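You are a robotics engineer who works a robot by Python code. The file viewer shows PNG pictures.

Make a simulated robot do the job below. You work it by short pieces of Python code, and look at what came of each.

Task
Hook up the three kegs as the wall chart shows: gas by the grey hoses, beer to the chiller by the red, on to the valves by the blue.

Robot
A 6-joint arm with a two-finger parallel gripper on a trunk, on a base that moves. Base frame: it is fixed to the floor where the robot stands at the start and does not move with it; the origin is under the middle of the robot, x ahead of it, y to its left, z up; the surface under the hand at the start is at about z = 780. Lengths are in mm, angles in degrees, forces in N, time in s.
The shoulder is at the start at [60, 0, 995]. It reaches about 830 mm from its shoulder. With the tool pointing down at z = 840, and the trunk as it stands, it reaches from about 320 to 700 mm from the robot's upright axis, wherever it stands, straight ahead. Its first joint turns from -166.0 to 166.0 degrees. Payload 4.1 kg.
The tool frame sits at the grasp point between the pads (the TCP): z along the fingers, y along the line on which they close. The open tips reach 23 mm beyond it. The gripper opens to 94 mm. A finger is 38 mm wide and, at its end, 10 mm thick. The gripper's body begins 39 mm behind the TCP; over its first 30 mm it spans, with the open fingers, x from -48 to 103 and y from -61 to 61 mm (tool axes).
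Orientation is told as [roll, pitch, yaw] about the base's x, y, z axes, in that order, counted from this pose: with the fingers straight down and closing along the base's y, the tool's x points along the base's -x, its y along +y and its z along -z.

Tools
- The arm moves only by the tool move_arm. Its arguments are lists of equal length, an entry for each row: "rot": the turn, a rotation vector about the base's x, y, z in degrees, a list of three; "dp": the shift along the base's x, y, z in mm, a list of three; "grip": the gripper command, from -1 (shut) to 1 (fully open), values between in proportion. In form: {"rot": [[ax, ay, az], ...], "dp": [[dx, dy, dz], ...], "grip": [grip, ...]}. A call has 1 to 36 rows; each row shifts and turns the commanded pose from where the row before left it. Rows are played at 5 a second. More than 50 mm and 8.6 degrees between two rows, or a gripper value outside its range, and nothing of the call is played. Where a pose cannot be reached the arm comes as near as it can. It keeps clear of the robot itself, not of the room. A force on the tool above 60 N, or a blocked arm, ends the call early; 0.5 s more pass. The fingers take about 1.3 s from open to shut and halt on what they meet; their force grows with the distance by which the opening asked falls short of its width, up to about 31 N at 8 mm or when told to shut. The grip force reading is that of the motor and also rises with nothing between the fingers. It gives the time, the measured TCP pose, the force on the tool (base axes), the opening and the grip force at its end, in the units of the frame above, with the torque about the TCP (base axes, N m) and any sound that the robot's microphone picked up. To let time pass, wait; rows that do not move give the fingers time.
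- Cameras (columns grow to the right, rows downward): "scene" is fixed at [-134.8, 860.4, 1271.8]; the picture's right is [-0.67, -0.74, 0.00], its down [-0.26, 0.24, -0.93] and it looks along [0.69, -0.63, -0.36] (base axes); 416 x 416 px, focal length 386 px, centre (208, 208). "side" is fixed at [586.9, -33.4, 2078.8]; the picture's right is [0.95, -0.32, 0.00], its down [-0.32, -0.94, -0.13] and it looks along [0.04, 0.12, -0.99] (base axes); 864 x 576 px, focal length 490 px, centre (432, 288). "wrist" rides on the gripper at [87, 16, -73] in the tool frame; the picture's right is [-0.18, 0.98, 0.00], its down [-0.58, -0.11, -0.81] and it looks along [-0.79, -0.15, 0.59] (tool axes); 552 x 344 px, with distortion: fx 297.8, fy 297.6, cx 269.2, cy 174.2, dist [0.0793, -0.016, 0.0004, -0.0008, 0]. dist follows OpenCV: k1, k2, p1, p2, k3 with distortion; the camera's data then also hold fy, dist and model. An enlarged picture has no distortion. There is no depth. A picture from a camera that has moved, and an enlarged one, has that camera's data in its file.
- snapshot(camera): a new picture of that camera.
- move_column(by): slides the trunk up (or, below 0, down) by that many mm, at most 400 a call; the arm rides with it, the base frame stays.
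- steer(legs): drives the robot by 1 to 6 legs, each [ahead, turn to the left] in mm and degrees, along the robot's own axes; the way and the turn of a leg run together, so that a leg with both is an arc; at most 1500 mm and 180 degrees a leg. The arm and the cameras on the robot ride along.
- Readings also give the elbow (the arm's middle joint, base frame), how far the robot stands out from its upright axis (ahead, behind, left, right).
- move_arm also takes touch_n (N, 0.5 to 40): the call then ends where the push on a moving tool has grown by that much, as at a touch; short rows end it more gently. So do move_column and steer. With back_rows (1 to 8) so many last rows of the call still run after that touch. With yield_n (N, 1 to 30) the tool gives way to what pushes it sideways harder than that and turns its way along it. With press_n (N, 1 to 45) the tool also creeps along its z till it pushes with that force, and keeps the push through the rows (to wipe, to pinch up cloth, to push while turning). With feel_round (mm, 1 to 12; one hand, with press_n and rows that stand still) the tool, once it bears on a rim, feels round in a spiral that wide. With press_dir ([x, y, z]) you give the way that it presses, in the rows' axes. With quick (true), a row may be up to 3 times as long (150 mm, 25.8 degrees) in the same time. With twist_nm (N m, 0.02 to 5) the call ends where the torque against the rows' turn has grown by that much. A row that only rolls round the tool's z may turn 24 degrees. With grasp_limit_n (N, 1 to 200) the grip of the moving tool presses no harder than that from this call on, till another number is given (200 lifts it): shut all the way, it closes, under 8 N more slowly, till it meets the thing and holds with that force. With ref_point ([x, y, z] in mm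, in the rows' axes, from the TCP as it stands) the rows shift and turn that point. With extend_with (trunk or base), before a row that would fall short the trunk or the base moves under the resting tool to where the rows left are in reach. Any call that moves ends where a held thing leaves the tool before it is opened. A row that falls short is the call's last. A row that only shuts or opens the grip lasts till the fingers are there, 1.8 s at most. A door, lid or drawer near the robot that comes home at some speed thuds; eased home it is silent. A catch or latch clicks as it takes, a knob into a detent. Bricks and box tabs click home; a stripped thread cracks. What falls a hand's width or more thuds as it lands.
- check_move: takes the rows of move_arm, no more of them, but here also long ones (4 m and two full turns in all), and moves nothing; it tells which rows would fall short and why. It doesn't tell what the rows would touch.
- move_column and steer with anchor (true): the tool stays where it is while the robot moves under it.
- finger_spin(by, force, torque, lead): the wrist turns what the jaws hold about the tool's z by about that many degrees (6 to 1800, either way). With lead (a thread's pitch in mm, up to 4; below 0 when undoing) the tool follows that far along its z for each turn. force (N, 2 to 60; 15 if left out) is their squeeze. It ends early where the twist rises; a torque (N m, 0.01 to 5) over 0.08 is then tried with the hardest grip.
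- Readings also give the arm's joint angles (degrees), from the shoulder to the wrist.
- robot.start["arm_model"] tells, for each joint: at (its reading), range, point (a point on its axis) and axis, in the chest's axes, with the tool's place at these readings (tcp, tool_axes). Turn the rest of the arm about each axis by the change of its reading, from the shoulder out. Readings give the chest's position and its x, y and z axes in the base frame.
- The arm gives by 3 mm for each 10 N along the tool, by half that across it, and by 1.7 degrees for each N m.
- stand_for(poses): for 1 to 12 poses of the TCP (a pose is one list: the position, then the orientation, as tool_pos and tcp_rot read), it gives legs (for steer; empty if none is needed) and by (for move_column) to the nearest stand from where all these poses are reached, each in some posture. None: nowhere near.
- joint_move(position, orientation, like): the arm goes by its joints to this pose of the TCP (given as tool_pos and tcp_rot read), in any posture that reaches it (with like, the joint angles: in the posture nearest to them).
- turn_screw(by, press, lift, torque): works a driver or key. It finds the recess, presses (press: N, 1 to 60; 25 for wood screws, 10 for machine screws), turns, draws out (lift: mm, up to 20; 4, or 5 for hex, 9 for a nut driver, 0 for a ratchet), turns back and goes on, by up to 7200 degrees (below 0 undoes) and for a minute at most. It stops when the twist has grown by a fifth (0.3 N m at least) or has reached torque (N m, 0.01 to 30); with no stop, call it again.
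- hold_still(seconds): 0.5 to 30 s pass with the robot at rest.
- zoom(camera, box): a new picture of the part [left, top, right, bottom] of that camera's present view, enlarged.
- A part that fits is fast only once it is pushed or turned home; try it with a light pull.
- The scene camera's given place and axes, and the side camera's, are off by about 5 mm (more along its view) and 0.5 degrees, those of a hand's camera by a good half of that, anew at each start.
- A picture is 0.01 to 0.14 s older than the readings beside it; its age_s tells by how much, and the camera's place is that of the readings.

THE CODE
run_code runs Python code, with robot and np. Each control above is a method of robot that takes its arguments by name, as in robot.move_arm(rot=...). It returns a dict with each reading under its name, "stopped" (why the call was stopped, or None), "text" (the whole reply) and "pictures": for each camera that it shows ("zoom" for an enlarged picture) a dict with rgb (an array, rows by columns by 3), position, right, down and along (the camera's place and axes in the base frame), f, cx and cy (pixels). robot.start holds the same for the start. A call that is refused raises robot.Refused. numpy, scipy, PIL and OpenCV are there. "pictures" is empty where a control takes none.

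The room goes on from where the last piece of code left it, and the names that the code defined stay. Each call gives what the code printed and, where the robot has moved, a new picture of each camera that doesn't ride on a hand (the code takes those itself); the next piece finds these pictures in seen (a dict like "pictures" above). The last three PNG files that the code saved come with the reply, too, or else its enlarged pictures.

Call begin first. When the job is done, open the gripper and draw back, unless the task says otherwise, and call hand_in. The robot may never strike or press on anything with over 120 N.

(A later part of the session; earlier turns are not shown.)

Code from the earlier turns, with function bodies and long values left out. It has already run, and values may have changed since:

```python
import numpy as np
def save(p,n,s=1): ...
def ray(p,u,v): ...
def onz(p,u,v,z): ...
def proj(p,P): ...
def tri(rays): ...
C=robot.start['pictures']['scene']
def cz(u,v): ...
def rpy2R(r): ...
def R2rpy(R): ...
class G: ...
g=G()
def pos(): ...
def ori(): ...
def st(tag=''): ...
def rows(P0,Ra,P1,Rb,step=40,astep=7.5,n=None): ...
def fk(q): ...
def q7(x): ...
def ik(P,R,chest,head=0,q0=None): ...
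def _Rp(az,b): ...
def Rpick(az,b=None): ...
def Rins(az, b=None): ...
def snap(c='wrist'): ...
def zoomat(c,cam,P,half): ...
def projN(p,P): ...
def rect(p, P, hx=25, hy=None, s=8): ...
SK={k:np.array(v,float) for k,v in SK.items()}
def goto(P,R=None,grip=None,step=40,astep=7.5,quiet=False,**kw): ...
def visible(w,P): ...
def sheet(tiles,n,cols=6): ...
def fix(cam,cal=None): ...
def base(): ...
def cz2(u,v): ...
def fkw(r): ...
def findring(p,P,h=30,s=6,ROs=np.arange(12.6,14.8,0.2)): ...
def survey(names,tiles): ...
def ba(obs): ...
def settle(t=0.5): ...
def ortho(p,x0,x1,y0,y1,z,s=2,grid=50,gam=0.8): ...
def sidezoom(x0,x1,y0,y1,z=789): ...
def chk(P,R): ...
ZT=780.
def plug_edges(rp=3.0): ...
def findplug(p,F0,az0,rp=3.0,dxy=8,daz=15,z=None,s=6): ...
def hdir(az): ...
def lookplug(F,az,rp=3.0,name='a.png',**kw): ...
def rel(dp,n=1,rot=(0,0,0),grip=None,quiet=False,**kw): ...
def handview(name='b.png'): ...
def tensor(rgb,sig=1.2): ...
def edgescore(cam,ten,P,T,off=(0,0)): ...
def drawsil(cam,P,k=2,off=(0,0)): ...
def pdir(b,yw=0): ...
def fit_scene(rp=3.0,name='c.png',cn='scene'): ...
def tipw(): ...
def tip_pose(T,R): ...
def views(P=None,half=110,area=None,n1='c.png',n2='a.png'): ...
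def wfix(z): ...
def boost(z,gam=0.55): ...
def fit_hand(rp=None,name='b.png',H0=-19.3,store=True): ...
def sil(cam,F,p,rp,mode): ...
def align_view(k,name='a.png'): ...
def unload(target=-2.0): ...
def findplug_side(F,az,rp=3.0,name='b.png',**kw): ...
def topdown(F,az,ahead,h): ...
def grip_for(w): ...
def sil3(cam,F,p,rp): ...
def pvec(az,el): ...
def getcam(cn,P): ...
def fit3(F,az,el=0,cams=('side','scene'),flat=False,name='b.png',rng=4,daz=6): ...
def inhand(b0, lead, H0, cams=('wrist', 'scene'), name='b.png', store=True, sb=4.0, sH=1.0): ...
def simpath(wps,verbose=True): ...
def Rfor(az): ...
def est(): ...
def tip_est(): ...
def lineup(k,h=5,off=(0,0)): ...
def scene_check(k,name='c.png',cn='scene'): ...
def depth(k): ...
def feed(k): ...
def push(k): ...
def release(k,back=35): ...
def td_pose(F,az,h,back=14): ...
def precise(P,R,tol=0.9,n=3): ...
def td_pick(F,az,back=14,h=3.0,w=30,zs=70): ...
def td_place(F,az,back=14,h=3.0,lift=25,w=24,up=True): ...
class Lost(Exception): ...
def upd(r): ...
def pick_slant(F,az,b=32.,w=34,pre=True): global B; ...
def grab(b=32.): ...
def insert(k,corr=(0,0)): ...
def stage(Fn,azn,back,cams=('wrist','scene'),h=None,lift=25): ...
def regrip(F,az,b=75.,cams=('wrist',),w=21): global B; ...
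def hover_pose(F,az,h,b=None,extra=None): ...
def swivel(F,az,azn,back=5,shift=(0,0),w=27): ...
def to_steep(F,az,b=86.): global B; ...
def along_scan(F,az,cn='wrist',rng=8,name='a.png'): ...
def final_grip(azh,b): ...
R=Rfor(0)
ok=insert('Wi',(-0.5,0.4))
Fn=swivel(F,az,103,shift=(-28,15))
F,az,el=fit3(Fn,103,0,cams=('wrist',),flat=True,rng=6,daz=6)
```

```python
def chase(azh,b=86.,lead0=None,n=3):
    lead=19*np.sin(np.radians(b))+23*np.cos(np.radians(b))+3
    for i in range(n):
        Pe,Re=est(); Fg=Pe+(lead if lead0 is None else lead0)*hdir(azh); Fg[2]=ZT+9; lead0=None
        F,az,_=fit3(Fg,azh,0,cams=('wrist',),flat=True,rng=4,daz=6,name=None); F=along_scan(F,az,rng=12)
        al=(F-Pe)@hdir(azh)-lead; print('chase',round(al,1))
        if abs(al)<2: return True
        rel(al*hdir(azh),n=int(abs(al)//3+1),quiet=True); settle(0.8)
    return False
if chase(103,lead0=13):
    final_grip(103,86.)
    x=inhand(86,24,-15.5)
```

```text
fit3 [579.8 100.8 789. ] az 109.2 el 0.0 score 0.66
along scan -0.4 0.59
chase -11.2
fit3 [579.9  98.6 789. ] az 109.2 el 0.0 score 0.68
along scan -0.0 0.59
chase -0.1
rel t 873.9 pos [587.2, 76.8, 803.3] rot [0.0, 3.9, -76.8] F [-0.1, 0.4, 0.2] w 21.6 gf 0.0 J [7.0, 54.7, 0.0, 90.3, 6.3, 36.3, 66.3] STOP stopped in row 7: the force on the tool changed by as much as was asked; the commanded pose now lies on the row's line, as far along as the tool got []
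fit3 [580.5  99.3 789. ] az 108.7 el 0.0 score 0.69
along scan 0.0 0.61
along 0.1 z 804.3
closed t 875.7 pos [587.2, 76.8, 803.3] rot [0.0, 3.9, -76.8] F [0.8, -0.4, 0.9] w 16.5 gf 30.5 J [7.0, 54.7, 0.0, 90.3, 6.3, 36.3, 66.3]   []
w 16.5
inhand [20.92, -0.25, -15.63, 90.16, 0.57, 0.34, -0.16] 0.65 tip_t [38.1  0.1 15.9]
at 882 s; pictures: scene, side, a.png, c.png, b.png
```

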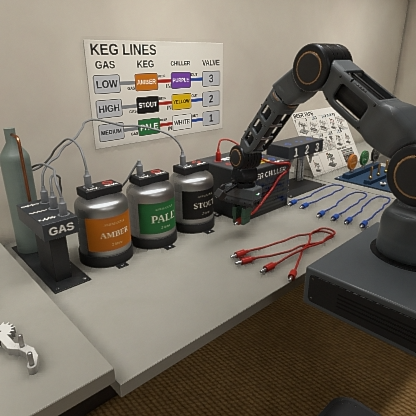

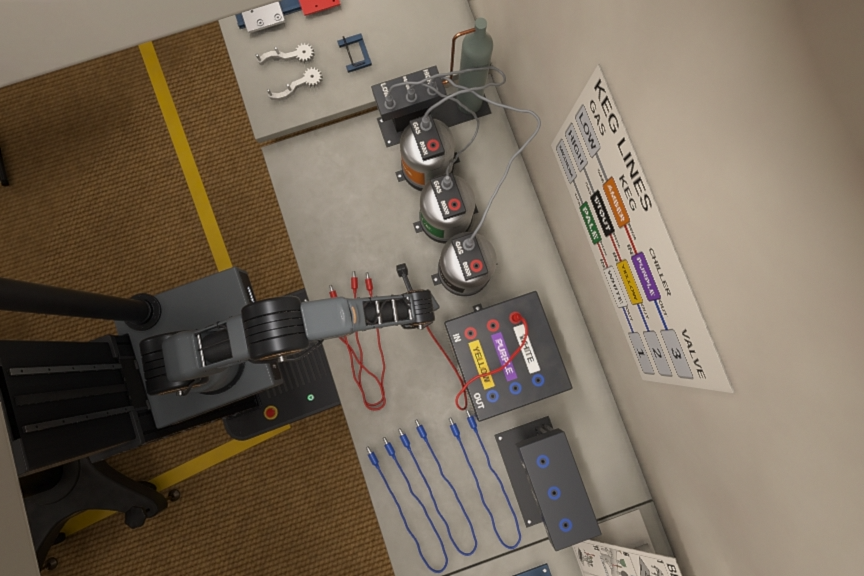

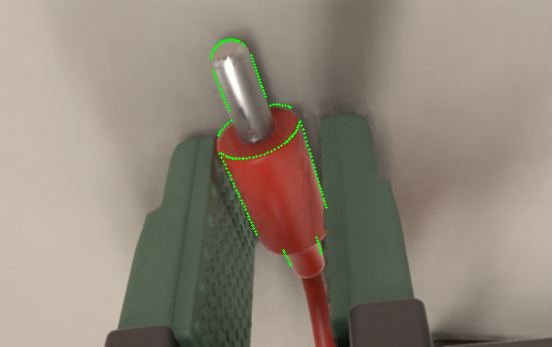

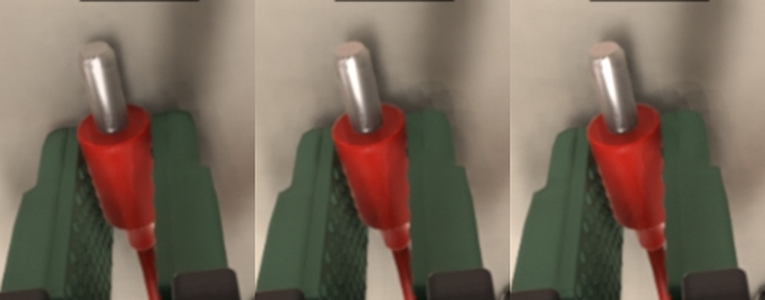

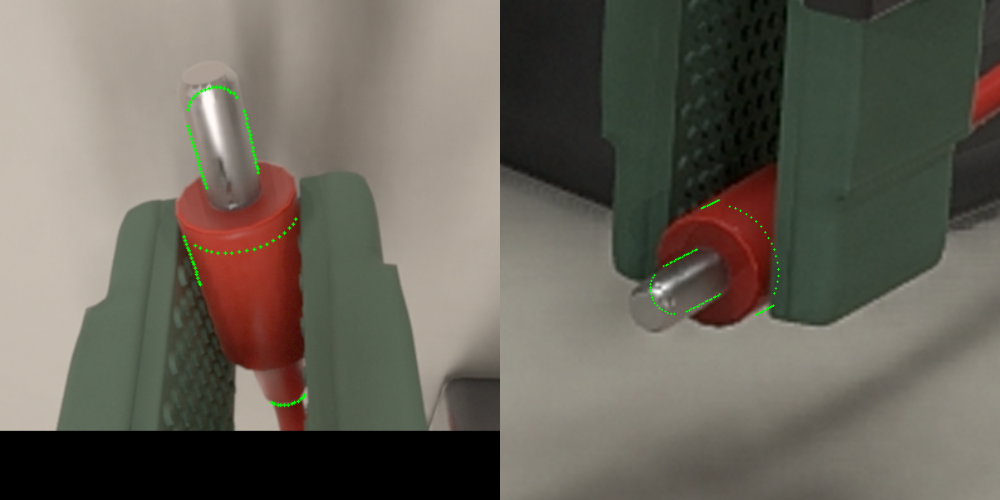

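```python
print(pos(), ori())
p=snap('scene'); save(p,'a.png',2)
p=snap('side'); save(p,'b.png',1.5)
p=snap('wrist'); save(p,'c.png',2)
```

```text
[585.8  75.4 839.8] [[-0.2  1.  -0. ]
 [ 1.   0.2  0.1]
 [ 0.1  0.  -1. ]]
at 882 s; pictures: a.png, b.png, c.png
```

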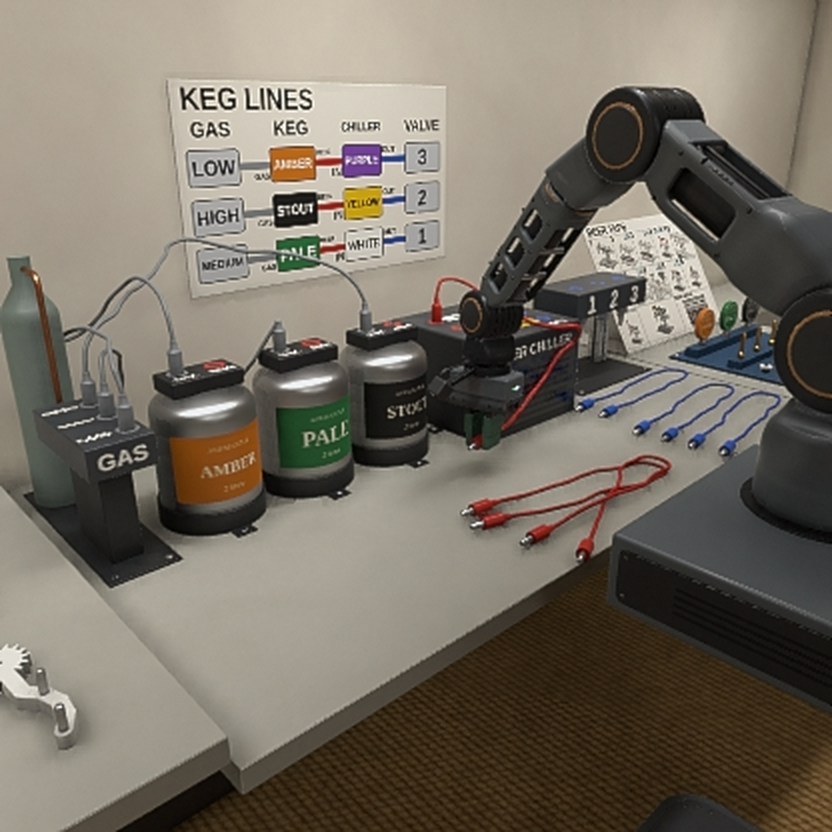

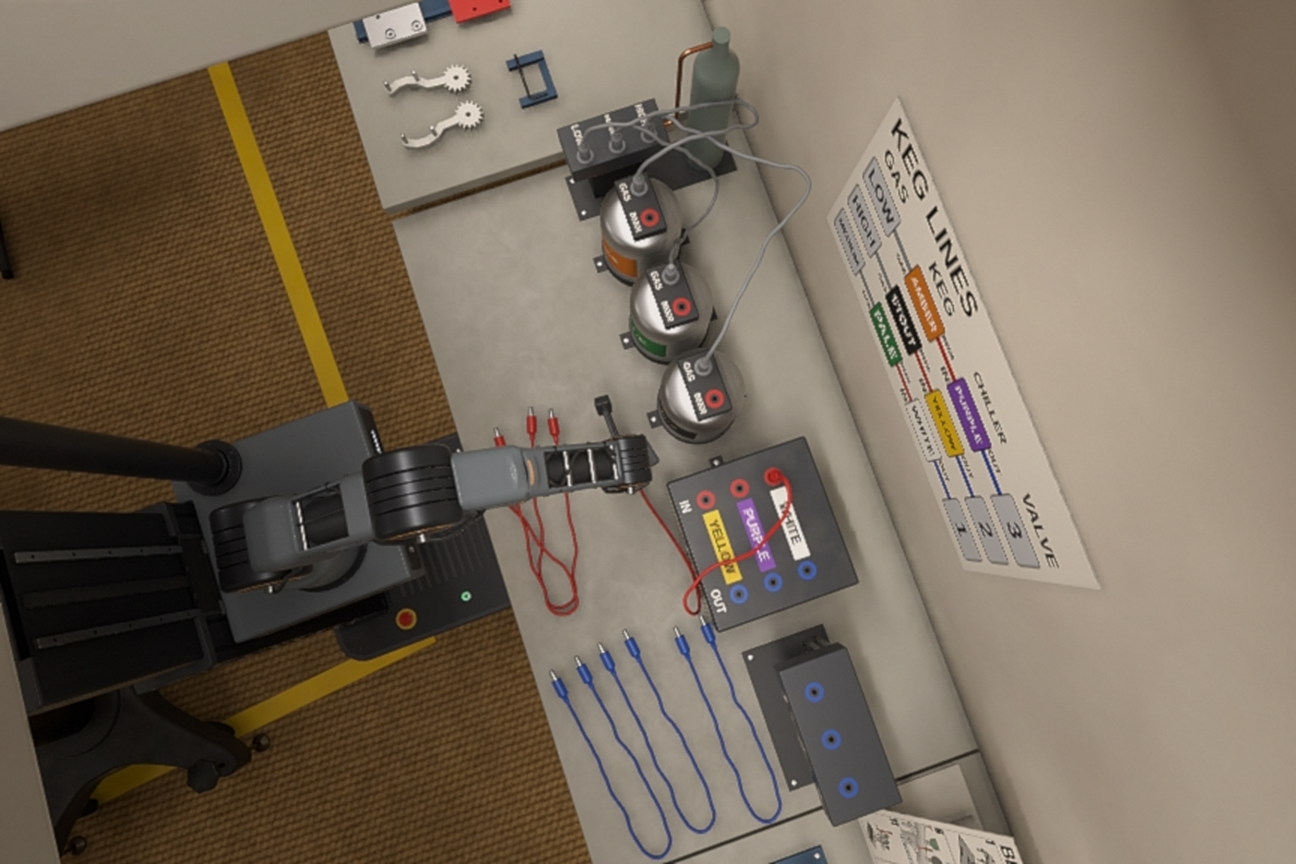

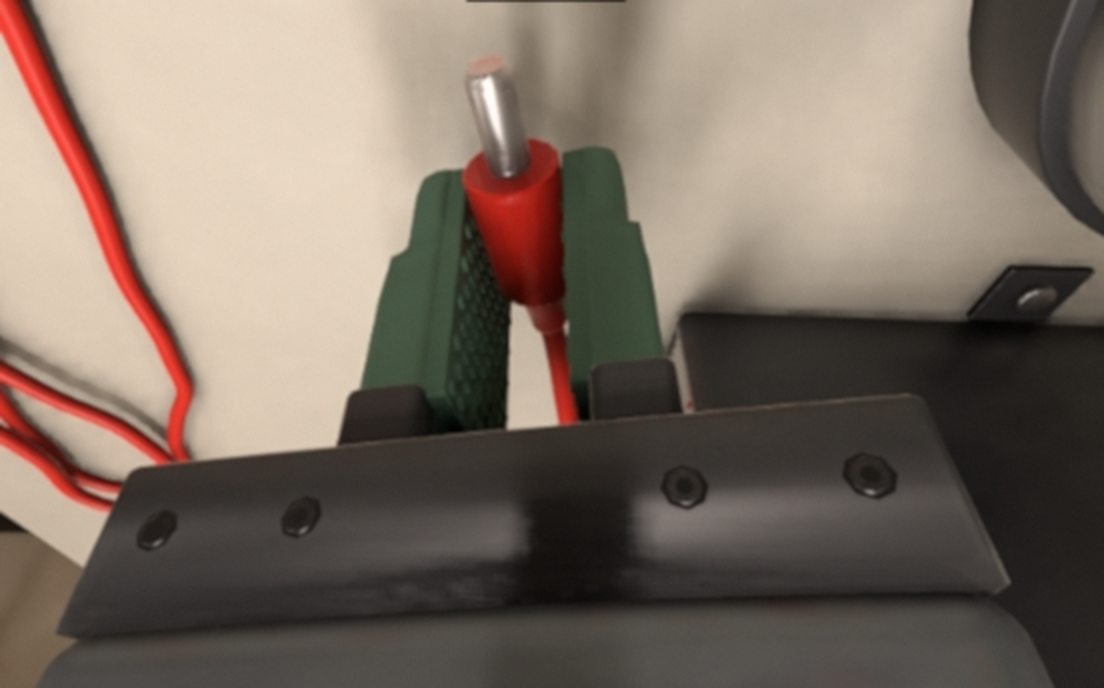

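```python
np.set_printoptions(precision=3,suppress=True)
print({k:v for k,v in vars(g).items()} if hasattr(g,'__dict__') else g)
b=86
print(pdir(86))
g.pt=pdir(86); g.Ft=24.3*pdir(86)-15.5*np.array([np.cos(np.radians(86)),0,-np.sin(np.radians(86))])
print(g.pt,g.Ft)
print(Rfor(0)); print(tip_pose(SK['Pb']+[0,0,25],Rfor(0)))
print(Rins(0,86))
print(st())
```

```text
{'r': {'stopped': None, 'text': 'time: 881.5\ntool_pos: [585.8, 75.4, 839.8]\ntcp_rot: [0.0, 3.9, -76.8]\nwrist_force: [0.3, 0.0, 0.2]\nmean force: [0.33, -0.2, -0.03]\nwrist_torque: [-0.01, 0.02, 0.0]\ngripper_width: 16.5\ngripper_force: 31.1\njoint angles: [7.1, 49.8, 0.0, 92.0, 5.9, 39.5, 66.8]\nelbow: [353.4, 86.0, 1259.5]\ntrunk travel left (down, up): [-515.0, 75.0]\nrobot x, y, heading: [34.8, 108.9, 1.6]\nstands out: [606.0, 259.0, 275.0, 268.0]\nchest position: [34.0, 110.0, 1084.9]\nchest axes: [[0.9996, 0.0282, 0.0], [-0.0282, 0.9996, 0.0], [0.0, 0.0, 1.0]]', 'time': 881.5, 'tool_pos': [585.8, 75.4, 839.8], 'tcp_rot': [0.0, 3.9, -76.8], 'wrist_force': [0.3, 0.0, 0.2], 'mean force': [0.33, -0.2, -0.03], 'wrist_torque': [-0.01, 0.02, 0.0], 'gripper_width': 16.5, 'gripper_force': 31.1, 'joint angles': [7.1, 49.8, 0.0, 92.0, 5.9, 39.5, 66.8], 'elbow': [353.4, 86.0, 1259.5], 'trunk travel left (down, up)': [-515.0, 75.0], 'robot x, y, heading': [34.8, 108.9, 1.6], 'stands out': [606.0, 259.0, 275.0, 268.0], 'chest position': [34.0, 110.0, 1084.9], 'chest axes': [[0.9996, 0.0282, 0.0], [-0.0282, 0.9996, 0.0], [0.0, 0.0, 1.0]], 'pictures': {}}, 'grip': -1, 'view': 15, 'RO': 13.3, 'Ft': array([19.81 , -0.101, 15.964]), 'pt': array([ 1.   ,  0.01 , -0.003]), 'hx': array([ 31.233,  -0.042, -19.229,  33.278,  -0.549]), 'rp': 3.8}
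[0.998 0.    0.07 ]
[0.998 0.    0.07 ] [23.16   0.    17.157]
[[-0.07   0.     0.998]
 [ 0.     1.     0.   ]
 [-0.998  0.    -0.07 ]]
(array([ 731.631,  265.835, 1047.6  ]), array([[-0.07 ,  0.   ,  0.998],
       [ 0.   ,  1.   ,  0.   ],
       [-0.998,  0.   , -0.07 ]]))
[[-0.07  -0.     0.998]
 [-0.     1.     0.   ]
 [-0.998  0.    -0.07 ]]
 t 881.5 pos [585.8, 75.4, 839.8] rot [0.0, 3.9, -76.8] F [0.3, 0.0, 0.2] w 16.5 gf 31.1 J [7.1, 49.8, 0.0, 92.0, 5.9, 39.5, 66.8]   []
None
at 882 s; pictures: none, as the robot has not moved
```

```python
for az in (-15,-5,0,10,25,35):
    print('az',az)
    R=Rfor(az)
    wps=[([570,120,1000],Rpick(103,86)),([560,200,1130],Rins(70,40)),([600,260,1200],Rins(az+20,75)),(tip_pose(SK['Pb']+[0,0,150],R)),tip_pose(SK['Pb']+[0,0,25],R),tip_pose(SK['Pb']+[0,0,-19],R)]
    print(simpath(wps))
```

```text
az -15
  wp [ 570.  120. 1000.] q [ 2.044 28.878  0.    96.248  4.693 55.881 73.887] maxstep 6 err 0.0 min|j6| 43
  wp [ 560.  200. 1130.] q [  4.091  13.592   0.    102.25   45.368  59.457 -94.853] maxstep 11 err 0.0 min|j6| 40
  wp [ 600.  260. 1200.] q [ -12.107    2.348    0.     117.174  164.      11.393 -161.88 ] maxstep 52 err 44.7 min|j6| 10
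  wp [ 732.159  269.847 1172.6  ] q [  -8.737   27.236    0.      89.687  164.      13.483 -160.69 ] maxstep 11 err 110.9 min|j6| 13
  wp [ 732.159  269.847 1047.6  ] q [  -7.169   39.298    0.      94.844  164.      32.241 -163.434] maxstep 6 err 121.2 min|j6| 20
  wp [ 732.159  269.847 1003.6  ] q [  -6.712   44.996    0.      94.482  164.      38.337 -164.65 ] maxstep 3 err 123.9 min|j6| 35
False
az -5
  wp [ 570.  120. 1000.] q [ 2.044 28.878  0.    96.248  4.693 55.881 73.887] maxstep 6 err 0.0 min|j6| 43
  wp [ 560.  200. 1130.] q [  4.091  13.592   0.    102.25   45.368  59.457 -94.853] maxstep 11 err 0.0 min|j6| 40
  wp [ 600.  260. 1200.] q [ -12.761    2.776    0.     118.641  164.      15.939 -164.806] maxstep 37 err 14.4 min|j6| 14
  wp [ 731.69   267.186 1172.6  ] q [  -8.772   27.362    0.      92.121  164.      19.881 -163.275] maxstep 10 err 78.9 min|j6| 19
  wp [ 731.69   267.186 1047.6  ] q [  -7.357   40.08     0.      96.118  164.      37.619 -166.011] maxstep 6 err 88.5 min|j6| 26
  wp [ 731.69   267.186 1003.6  ] q [  -6.969   45.871    0.      95.408  164.      43.176 -167.114] maxstep 3 err 91.0 min|j6| 40
False
az 0
  wp [ 570.  120. 1000.] q [ 2.044 28.878  0.    96.248  4.693 55.881 73.887] maxstep 6 err 0.0 min|j6| 43
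  wp [ 560.  200. 1130.] q [  4.091  13.592   0.    102.25   45.368  59.457 -94.853] maxstep 11 err 0.0 min|j6| 40
  wp [ 600.  260. 1200.] q [ -12.984    3.013    0.     119.212  162.786   17.921 -164.989] maxstep 32 err 0.0 min|j6| 18
  wp [ 731.631  265.835 1172.6  ] q [  -8.847   27.513    0.      93.04   164.      22.553 -164.258] maxstep 10 err 62.7 min|j6| 21
  wp [ 731.631  265.835 1047.6  ] q [  -7.506   40.455    0.      96.558  164.      39.758 -166.98 ] maxstep 6 err 72.0 min|j6| 29
  wp [ 731.631  265.835 1003.6  ] q [  -7.146   46.264    0.      95.715  164.      45.073 -168.038] maxstep 3 err 74.4 min|j6| 42
False
az 10
  wp [ 570.  120. 1000.] q [ 2.044 28.878  0.    96.248  4.693 55.881 73.887] maxstep 6 err 0.0 min|j6| 43
  wp [ 560.  200. 1130.] q [  4.091  13.592   0.    102.25   45.368  59.457 -94.853] maxstep 11 err 0.0 min|j6| 40
  wp [ 600.  260. 1200.] q [  -8.356    4.132    0.     117.887  128.345   24.958 -136.508] maxstep 21 err 0.0 min|j6| 25
  wp [ 731.866  263.143 1172.6  ] q [  -9.08    27.929    0.      94.466  164.      27.167 -165.773] maxstep 24 err 30.0 min|j6| 25
  wp [ 731.866  263.143 1047.6  ] q [  -7.876   41.173    0.      97.174  164.      43.309 -168.479] maxstep 6 err 38.7 min|j6| 33
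  wp [ 731.866  263.143 1003.6  ] q [  -7.563   46.989    0.      96.122  164.      48.187 -169.475] maxstep 3 err 40.9 min|j6| 46
False
az 25
  wp [ 570.  120. 1000.] q [ 2.044 28.878  0.    96.248  4.693 55.881 73.887] maxstep 6 err 0.0 min|j6| 43
  wp [ 560.  200. 1130.] q [  4.091  13.592   0.    102.25   45.368  59.457 -94.853] maxstep 11 err 0.0 min|j6| 40
  wp [ 600.  260. 1200.] q [  -2.473    7.96     0.     113.194  103.865   40.666 -120.684] maxstep 15 err 0.0 min|j6| 41
  wp [ 733.083  259.284 1172.6  ] q [  -7.062   29.092    0.      94.301  149.1     33.11  -154.557] maxstep 16 err 0.0 min|j6| 33
  wp [ 733.083  259.284 1047.6  ] q [  -7.061   42.35     0.      96.841  157.551   47.283 -165.526] maxstep 5 err 0.0 min|j6| 38
  wp [ 733.083  259.284 1003.6  ] q [  -7.06    48.099    0.      95.72   159.017   51.582 -167.779] maxstep 3 err 0.0 min|j6| 49
True
az 35
  wp [ 570.  120. 1000.] q [ 2.044 28.878  0.    96.248  4.693 55.881 73.887] maxstep 6 err 0.0 min|j6| 43
  wp [ 560.  200. 1130.] q [  4.091  13.592   0.    102.25   45.368  59.457 -94.853] maxstep 11 err 0.0 min|j6| 40
  wp [ 600.  260. 1200.] q [   0.439   11.636    0.     108.457   94.54    51.463 -116.775] maxstep 11 err 0.0 min|j6| 51
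  wp [ 734.434  256.944 1172.6  ] q [  -3.469   31.272    0.      90.765  128.76    39.656 -138.513] maxstep 12 err 0.0 min|j6| 40
  wp [ 734.434  256.944 1047.6  ] q [  -3.468   44.143    0.      93.329  139.853   50.523 -154.11 ] maxstep 6 err 0.0 min|j6| 43
  wp [ 734.434  256.944 1003.6  ] q [  -3.468   49.761    0.      92.198  142.041   54.009 -157.684] maxstep 3 err 0.0 min|j6| 52
True
at 882 s; pictures: none, as the robot has not moved
```

```python
R=Rfor(25)
wps=[([575,90,1060],Rpick(103,86)),([590,130,1150],Rins(-30,15)),([620,190,1200],Rins(25,35)),([660,230,1200],Rins(30,70)),(tip_pose(SK['Pb']+[0,0,150],R)),tip_pose(SK['Pb']+[0,0,25],R),tip_pose(SK['Pb']+[0,0,-19],R)]
print(simpath(wps))
r=goto(*wps[0],step=12,touch_n=2.5); settle(); st()
r=goto(*wps[1],step=15,astep=5); settle(); st()
```

```text
wp [ 575.   90. 1060.] q [ 5.586 25.328  0.    90.65   4.207 65.237 71.21 ] maxstep 6 err 0.0 min|j6| 44
  wp [ 590.  130. 1150.] q [-3.564 16.533  0.    88.583 -9.65  62.848 38.669] maxstep 6 err 0.0 min|j6| 63
  wp [ 620.  190. 1200.] q [ -3.067  11.708   0.     90.907  16.287  45.257 -28.511] maxstep 12 err 0.0 min|j6| 45
  wp [ 660.  230. 1200.] q [  -3.162   13.213    0.     103.671  101.217   24.1   -111.424] maxstep 31 err 0.0 min|j6| 23
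  wp [ 733.083  259.284 1172.6  ] q [  -7.062   29.092    0.      94.301  149.1     33.11  -154.557] maxstep 29 err 0.0 min|j6| 27
  wp [ 733.083  259.284 1047.6  ] q [  -7.061   42.35     0.      96.841  157.551   47.283 -165.526] maxstep 5 err 0.0 min|j6| 38
  wp [ 733.083  259.284 1003.6  ] q [  -7.06    48.099    0.      95.72   159.017   51.582 -167.779] maxstep 3 err 0.0 min|j6| 49
True
goto t 890.9 pos [575.7, 91.6, 1061.1] rot [0.0, 3.9, -76.8] F [-0.4, -0.1, -0.2] w 16.5 gf 30.7 J [5.4, 25.5, 0.0, 90.4, 4.2, 65.2, 71.2]   []
 t 891.4 pos [575.8, 91.6, 1060.8] rot [0.0, 3.9, -76.8] F [0.0, 0.3, -0.7] w 16.5 gf 31.0 J [5.4, 25.5, 0.0, 90.5, 4.2, 65.2, 71.2]   []
goto t 894.0 pos [589.6, 130.2, 1149.0] rot [0.0, -14.7, -30.1] F [-0.2, -0.3, -0.9] w 16.5 gf 29.6 J [-3.6, 16.8, 0.0, 88.3, -9.5, 63.1, 38.6]   []
 t 894.6 pos [589.5, 130.0, 1148.7] rot [-0.1, -14.8, -30.1] F [-0.8, -0.4, -0.1] w 16.5 gf 30.9 J [-3.5, 16.8, 0.0, 88.4, -9.5, 63.1, 38.6]   []
at 895 s; pictures: scene, side
```

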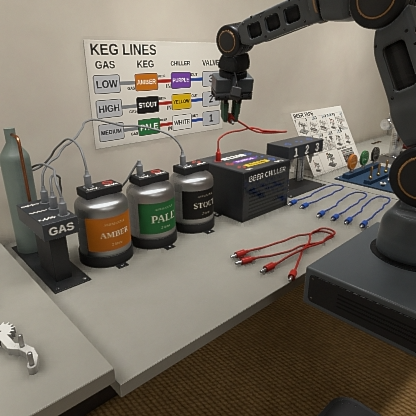

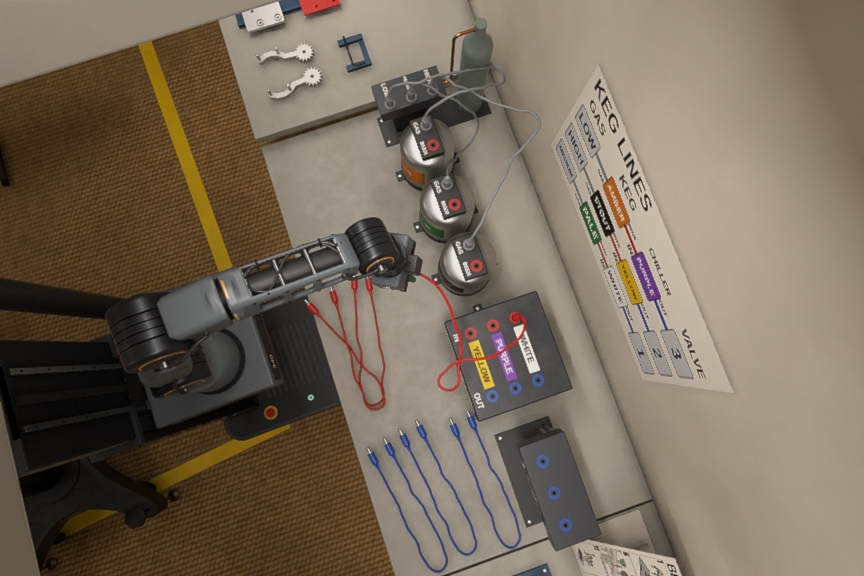

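```python
r=goto(*wps[2],step=15,astep=5); settle(); st()
save(snap('side'),'a.png',1.5)
r=goto(*wps[3],step=15,astep=4); settle(); st()
r=goto(*wps[4],step=10,astep=3); settle(); st()
save(snap('scene'),'b.png',2)
```

```text
goto t 899.0 pos [619.1, 190.6, 1202.5] rot [0.1, -35.2, 25.1] F [-0.9, -0.3, -0.3] w 16.5 gf 31.2 J [-3.1, 11.7, 0.0, 90.6, 16.3, 45.4, -28.4]   []
 t 899.6 pos [619.5, 190.5, 1202.3] rot [0.1, -35.1, 24.9] F [0.1, 0.3, -0.2] w 16.5 gf 31.6 J [-3.1, 11.8, 0.0, 90.6, 16.3, 45.4, -28.4]   []
goto t 902.2 pos [660.1, 230.9, 1198.6] rot [-0.4, -69.7, 30.3] F [-0.6, -0.1, -1.0] w 16.5 gf 31.0 J [-3.3, 13.4, 0.0, 103.6, 101.2, 23.9, -111.5]   []
 t 902.8 pos [660.3, 230.7, 1198.7] rot [-0.4, -69.7, 30.3] F [0.1, 0.0, -1.1] w 16.5 gf 30.8 J [-3.2, 13.4, 0.0, 103.6, 101.0, 23.9, -111.3]   []
goto t 905.0 pos [732.6, 258.3, 1173.6] rot [-3.5, -86.2, 28.6] F [0.2, 0.3, 0.4] w 16.5 gf 31.1 J [-6.8, 29.3, 0.0, 94.1, 148.4, 33.5, -154.2]   []
 t 905.6 pos [732.5, 258.3, 1173.3] rot [-3.5, -86.2, 28.8] F [-1.0, -0.5, 0.1] w 16.5 gf 31.3 J [-6.8, 29.2, 0.0, 94.2, 148.3, 33.5, -154.2]   []
at 906 s; pictures: scene, side, a.png, b.png
```

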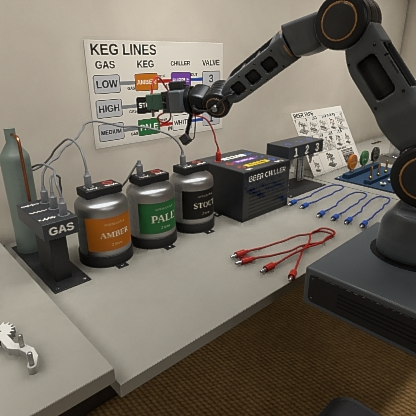

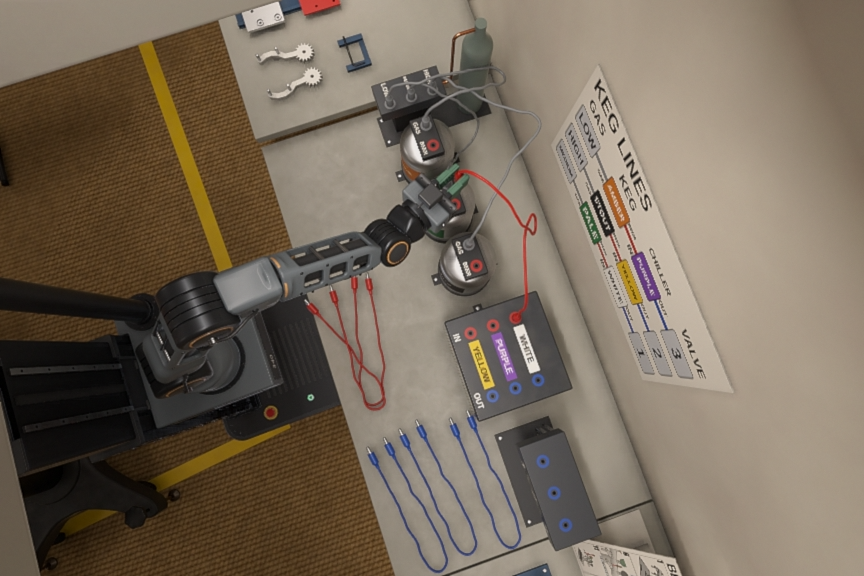

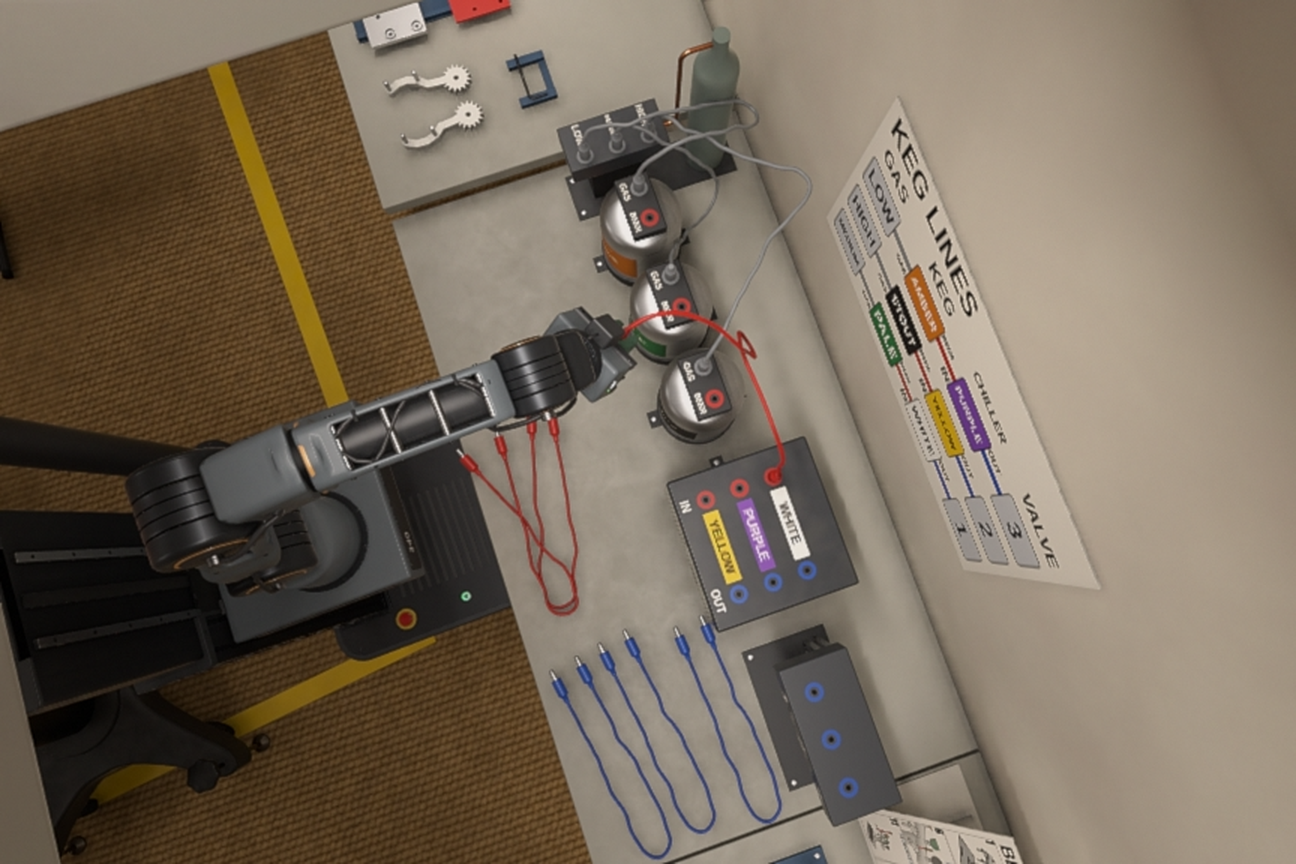

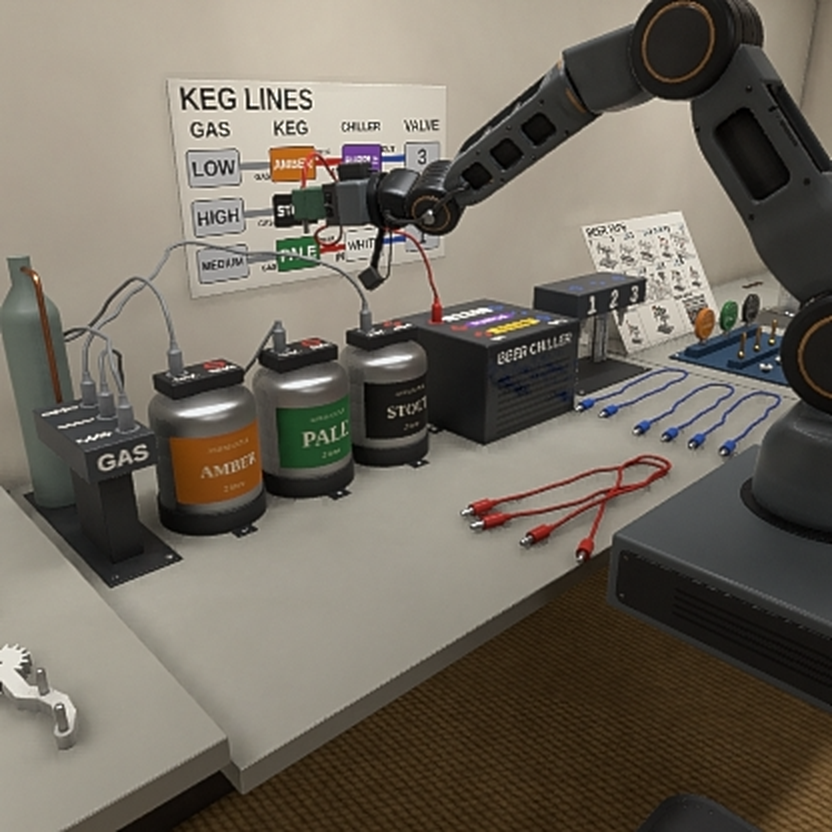

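```python
r=goto(*tip_pose(SK['Pb']+[0,0,45],R),step=10,touch_n=3); settle(); st()
x=inhand(86,24.3,-15.5,store=False)
save(snap('scene'),'c.png',2)
```

```text
goto t 910.4 pos [735.0, 259.7, 1067.5] rot [-2.6, -86.2, 27.6] F [0.0, -0.7, -0.1] w 16.5 gf 30.4 J [-7.1, 40.2, 0.0, 96.6, 156.8, 45.2, -164.5]   []
 t 911.0 pos [735.0, 259.7, 1067.4] rot [-2.3, -86.1, 27.3] F [-0.2, -0.9, 0.0] w 16.5 gf 31.2 J [-7.1, 40.2, 0.0, 96.6, 156.8, 45.2, -164.5]   []
inhand [23.75, -0.36, -15.26, 87.45, 0.1, -0.65, -1.07] 0.69 tip_t [40.935 -0.304 17.252]
at 912 s; pictures: scene, side, b.png, c.png
```

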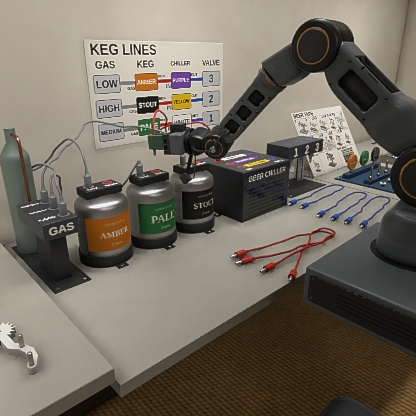

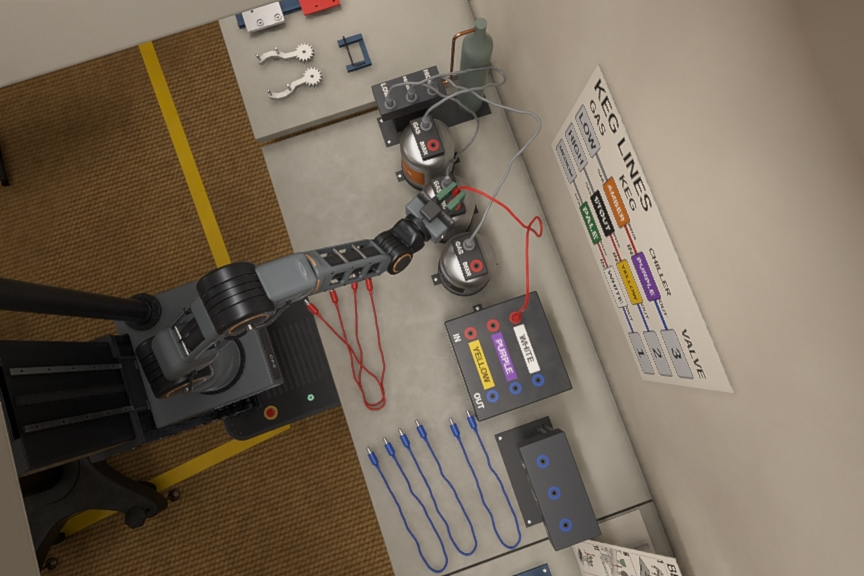

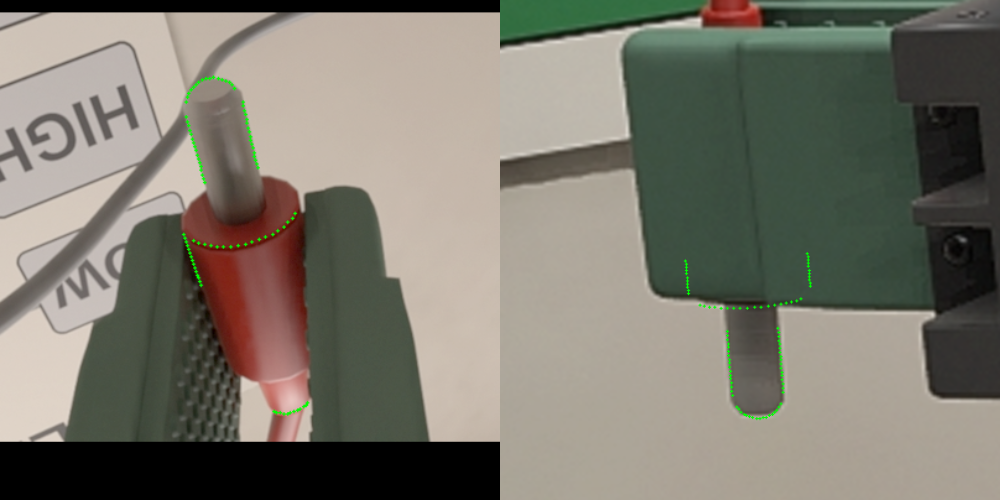

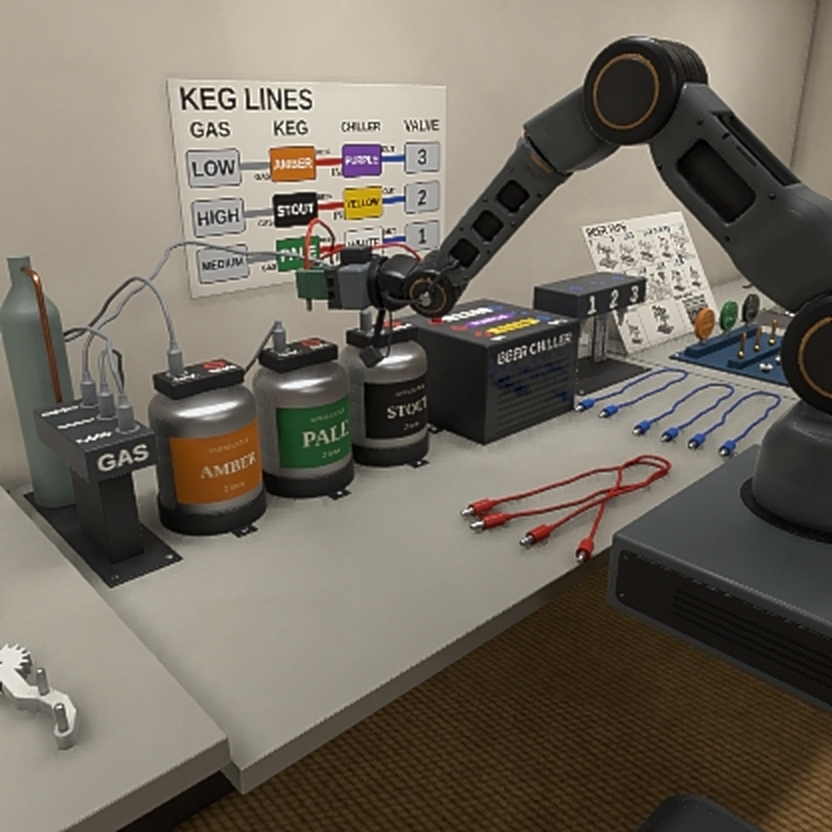

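```python
x=inhand(87,23.8,-15.3)
R=Rfor(24)
r=goto(*tip_pose(SK['Pb']+[0,0,14],R),step=8,astep=2,touch_n=3); settle()
lineup('Pb'); e=scene_check('Pb'); st()
```

```text
inhand [23.52, -0.25, -15.31, 87.41, -0.1, -0.55, -1.1] 0.69 tip_t [40.969 -0.318 17.221]
goto t 913.4 pos [732.2, 259.8, 1034.4] rot [6.3, -87.1, 17.6] F [-0.2, 1.1, -0.4] w 16.5 gf 31.0 J [-7.5, 44.4, 0.0, 96.7, 160.3, 49.7, -167.4]   []
  lineup err [ 1.361  0.357 -6.814]
  lineup err [ 0.176 -0.852 -0.699]
  lineup err [ 0.177 -0.853 -0.699]
  lineup err [-0.932  0.678  0.119]
scene: socket minus tip (right,down) mm [-0.458  1.918] ring 0.52 pin 0.85
 t 917.8 pos [732.0, 258.2, 1026.0] rot [6.4, -87.0, 17.6] F [-0.2, -0.3, 1.0] w 16.5 gf 31.4 J [-7.4, 45.4, 0.0, 96.4, 160.4, 50.4, -167.7]   []
at 918 s; pictures: scene, side, b.png, c.png
```

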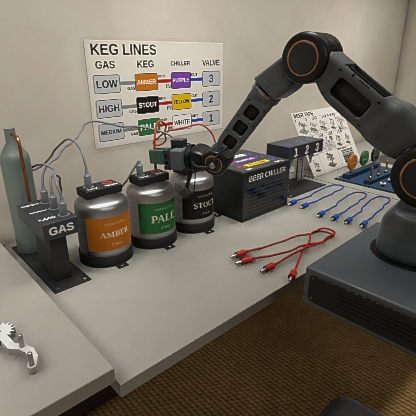

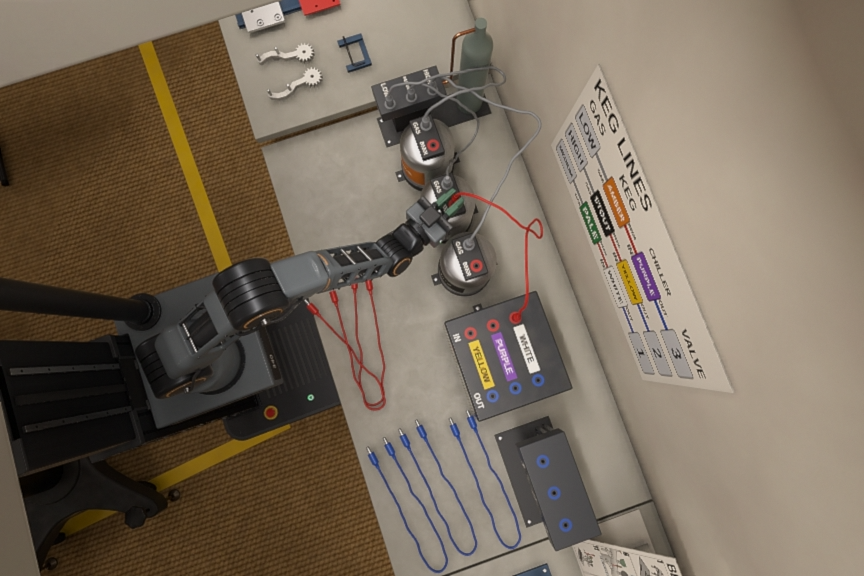

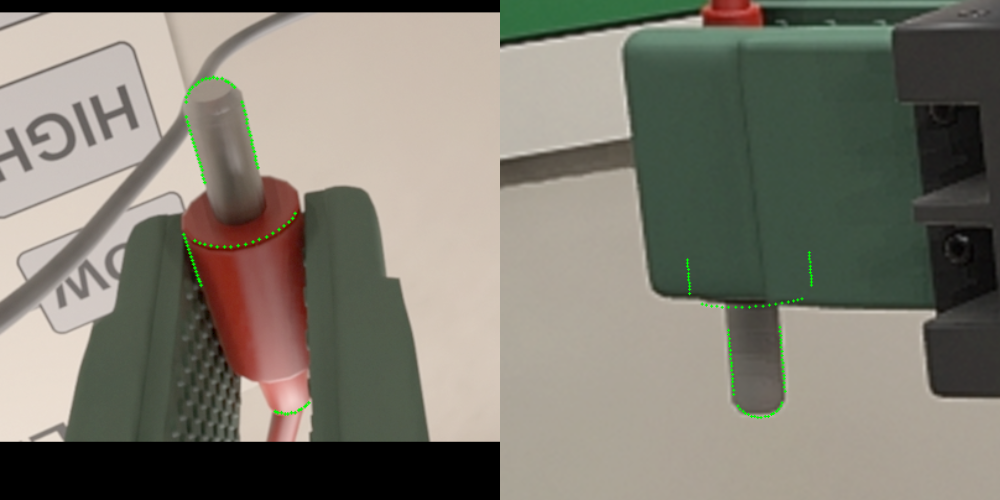

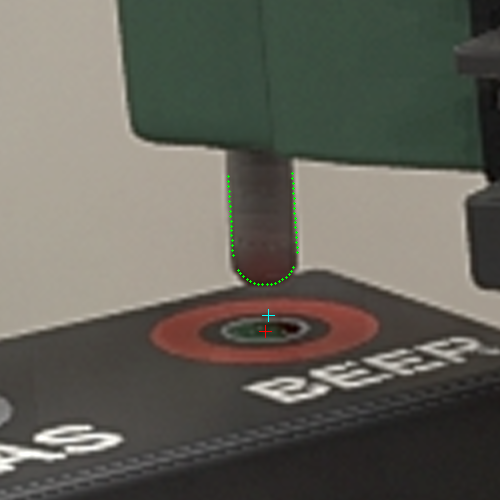

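```python
ok=insert('Pb',(0,0))
save(getcam('scene',SK['Pb']+[0,0,10])['rgb'],'a.png',1.5)
if ok: release('Pb')
```

```text
entry 1.9 [0.1, 0.2, -1.4]
   d 3.9 [0.2, 0.1, -0.1];   d 6.0 [-1.1, 2.3, 0.9];   d 6.8 [-0.8, 0.1, 2.6];   d 8.4 [-1.6, 1.2, 4.2];   d 9.1 [-1.7, 1.7, 3.0];   d 12.0 [-0.3, 1.2, 2.7];   d 13.7 [0.4, 0.0, 3.0];   d 13.8 [-0.5, -0.1, 6.9];   d 14.7 [-2.7, 1.2, 8.4];   d 16.0 [-0.4, 0.2, 11.9];   d 16.2 [0.5, -0.2, 12.2];  !! heard: snap
   d 18.8 [0.1, 0.3, 9.8];   d 20.4 [-0.6, -0.1, 11.0];   d 20.4 [-1.8, 0.9, 11.3];   d 20.4 [-1.2, 0.8, 15.2];
snap True depth 20.4
pull [-0.4, -0.2, -6.3] tip [746.985 266.329 960.314]
depth under pull 19.9
released t 946.9 pos [688.7, 240.1, 1022.1] rot [6.3, -87.0, 17.6] F [0.2, 0.4, 0.2] w 31.6 gf 0.0 J [-5.8, 40.4, 0.0, 108.0, 160.1, 56.9, -169.4]   []
at 947 s; pictures: scene, side, a.png
```

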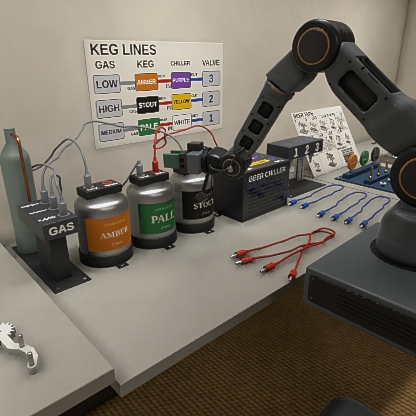

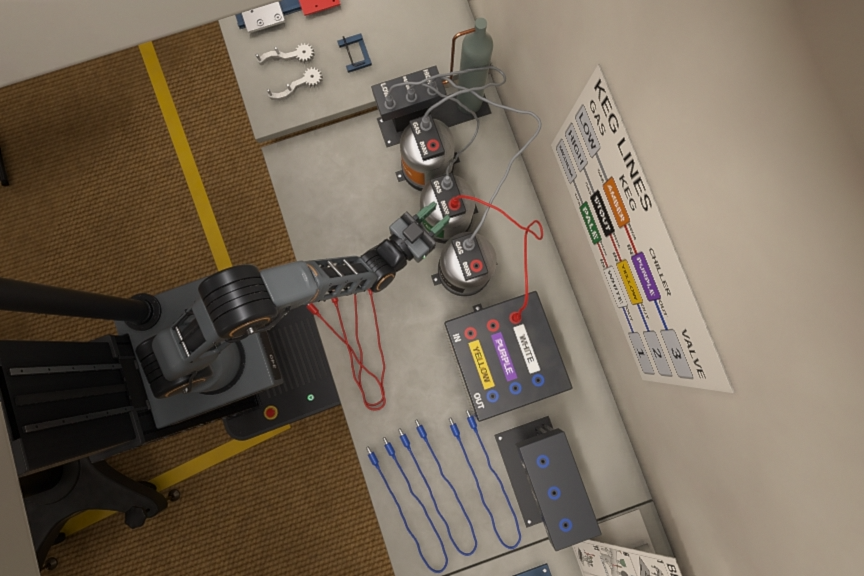

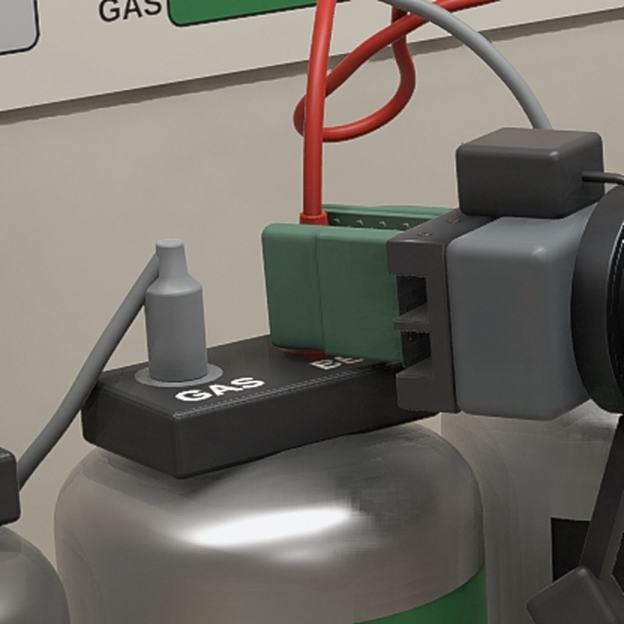

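```python
wps=[([640,220,1060],Rins(28,86)),([600,260,1150],Rins(35,60)),([520,380,1120],Rins(20,10))]
print(simpath(wps))
for w in wps: goto(*w,step=25,astep=5,quiet=True)
settle(); st()
im=ortho(sidezoom(280,700,-260,280),280,700,-260,280,789,2.0,50)
save(im,'a.png')
```

```text
wp [ 640.  220. 1060.] q [  -2.351   29.219    0.     119.028  151.156   57.405 -165.271] maxstep 6 err 0.0 min|j6| 57
  wp [ 600.  260. 1150.] q [  -7.63     8.607    0.     113.747   89.259   22.11  -102.777] maxstep 37 err 0.0 min|j6| 22
  wp [ 520.  380. 1120.] q [-31.487  20.601   0.     87.471  -2.553  62.196  14.085] maxstep 37 err 0.0 min|j6| 18
False
 t 952.6 pos [519.6, 381.3, 1121.6] rot [0.2, -9.9, 20.1] F [1.0, -0.2, -0.1] w 31.6 gf 0.1 J [-31.5, 20.5, 0.0, 87.4, -2.3, 62.4, 13.9]   []
at 953 s; pictures: scene, side, a.png
```

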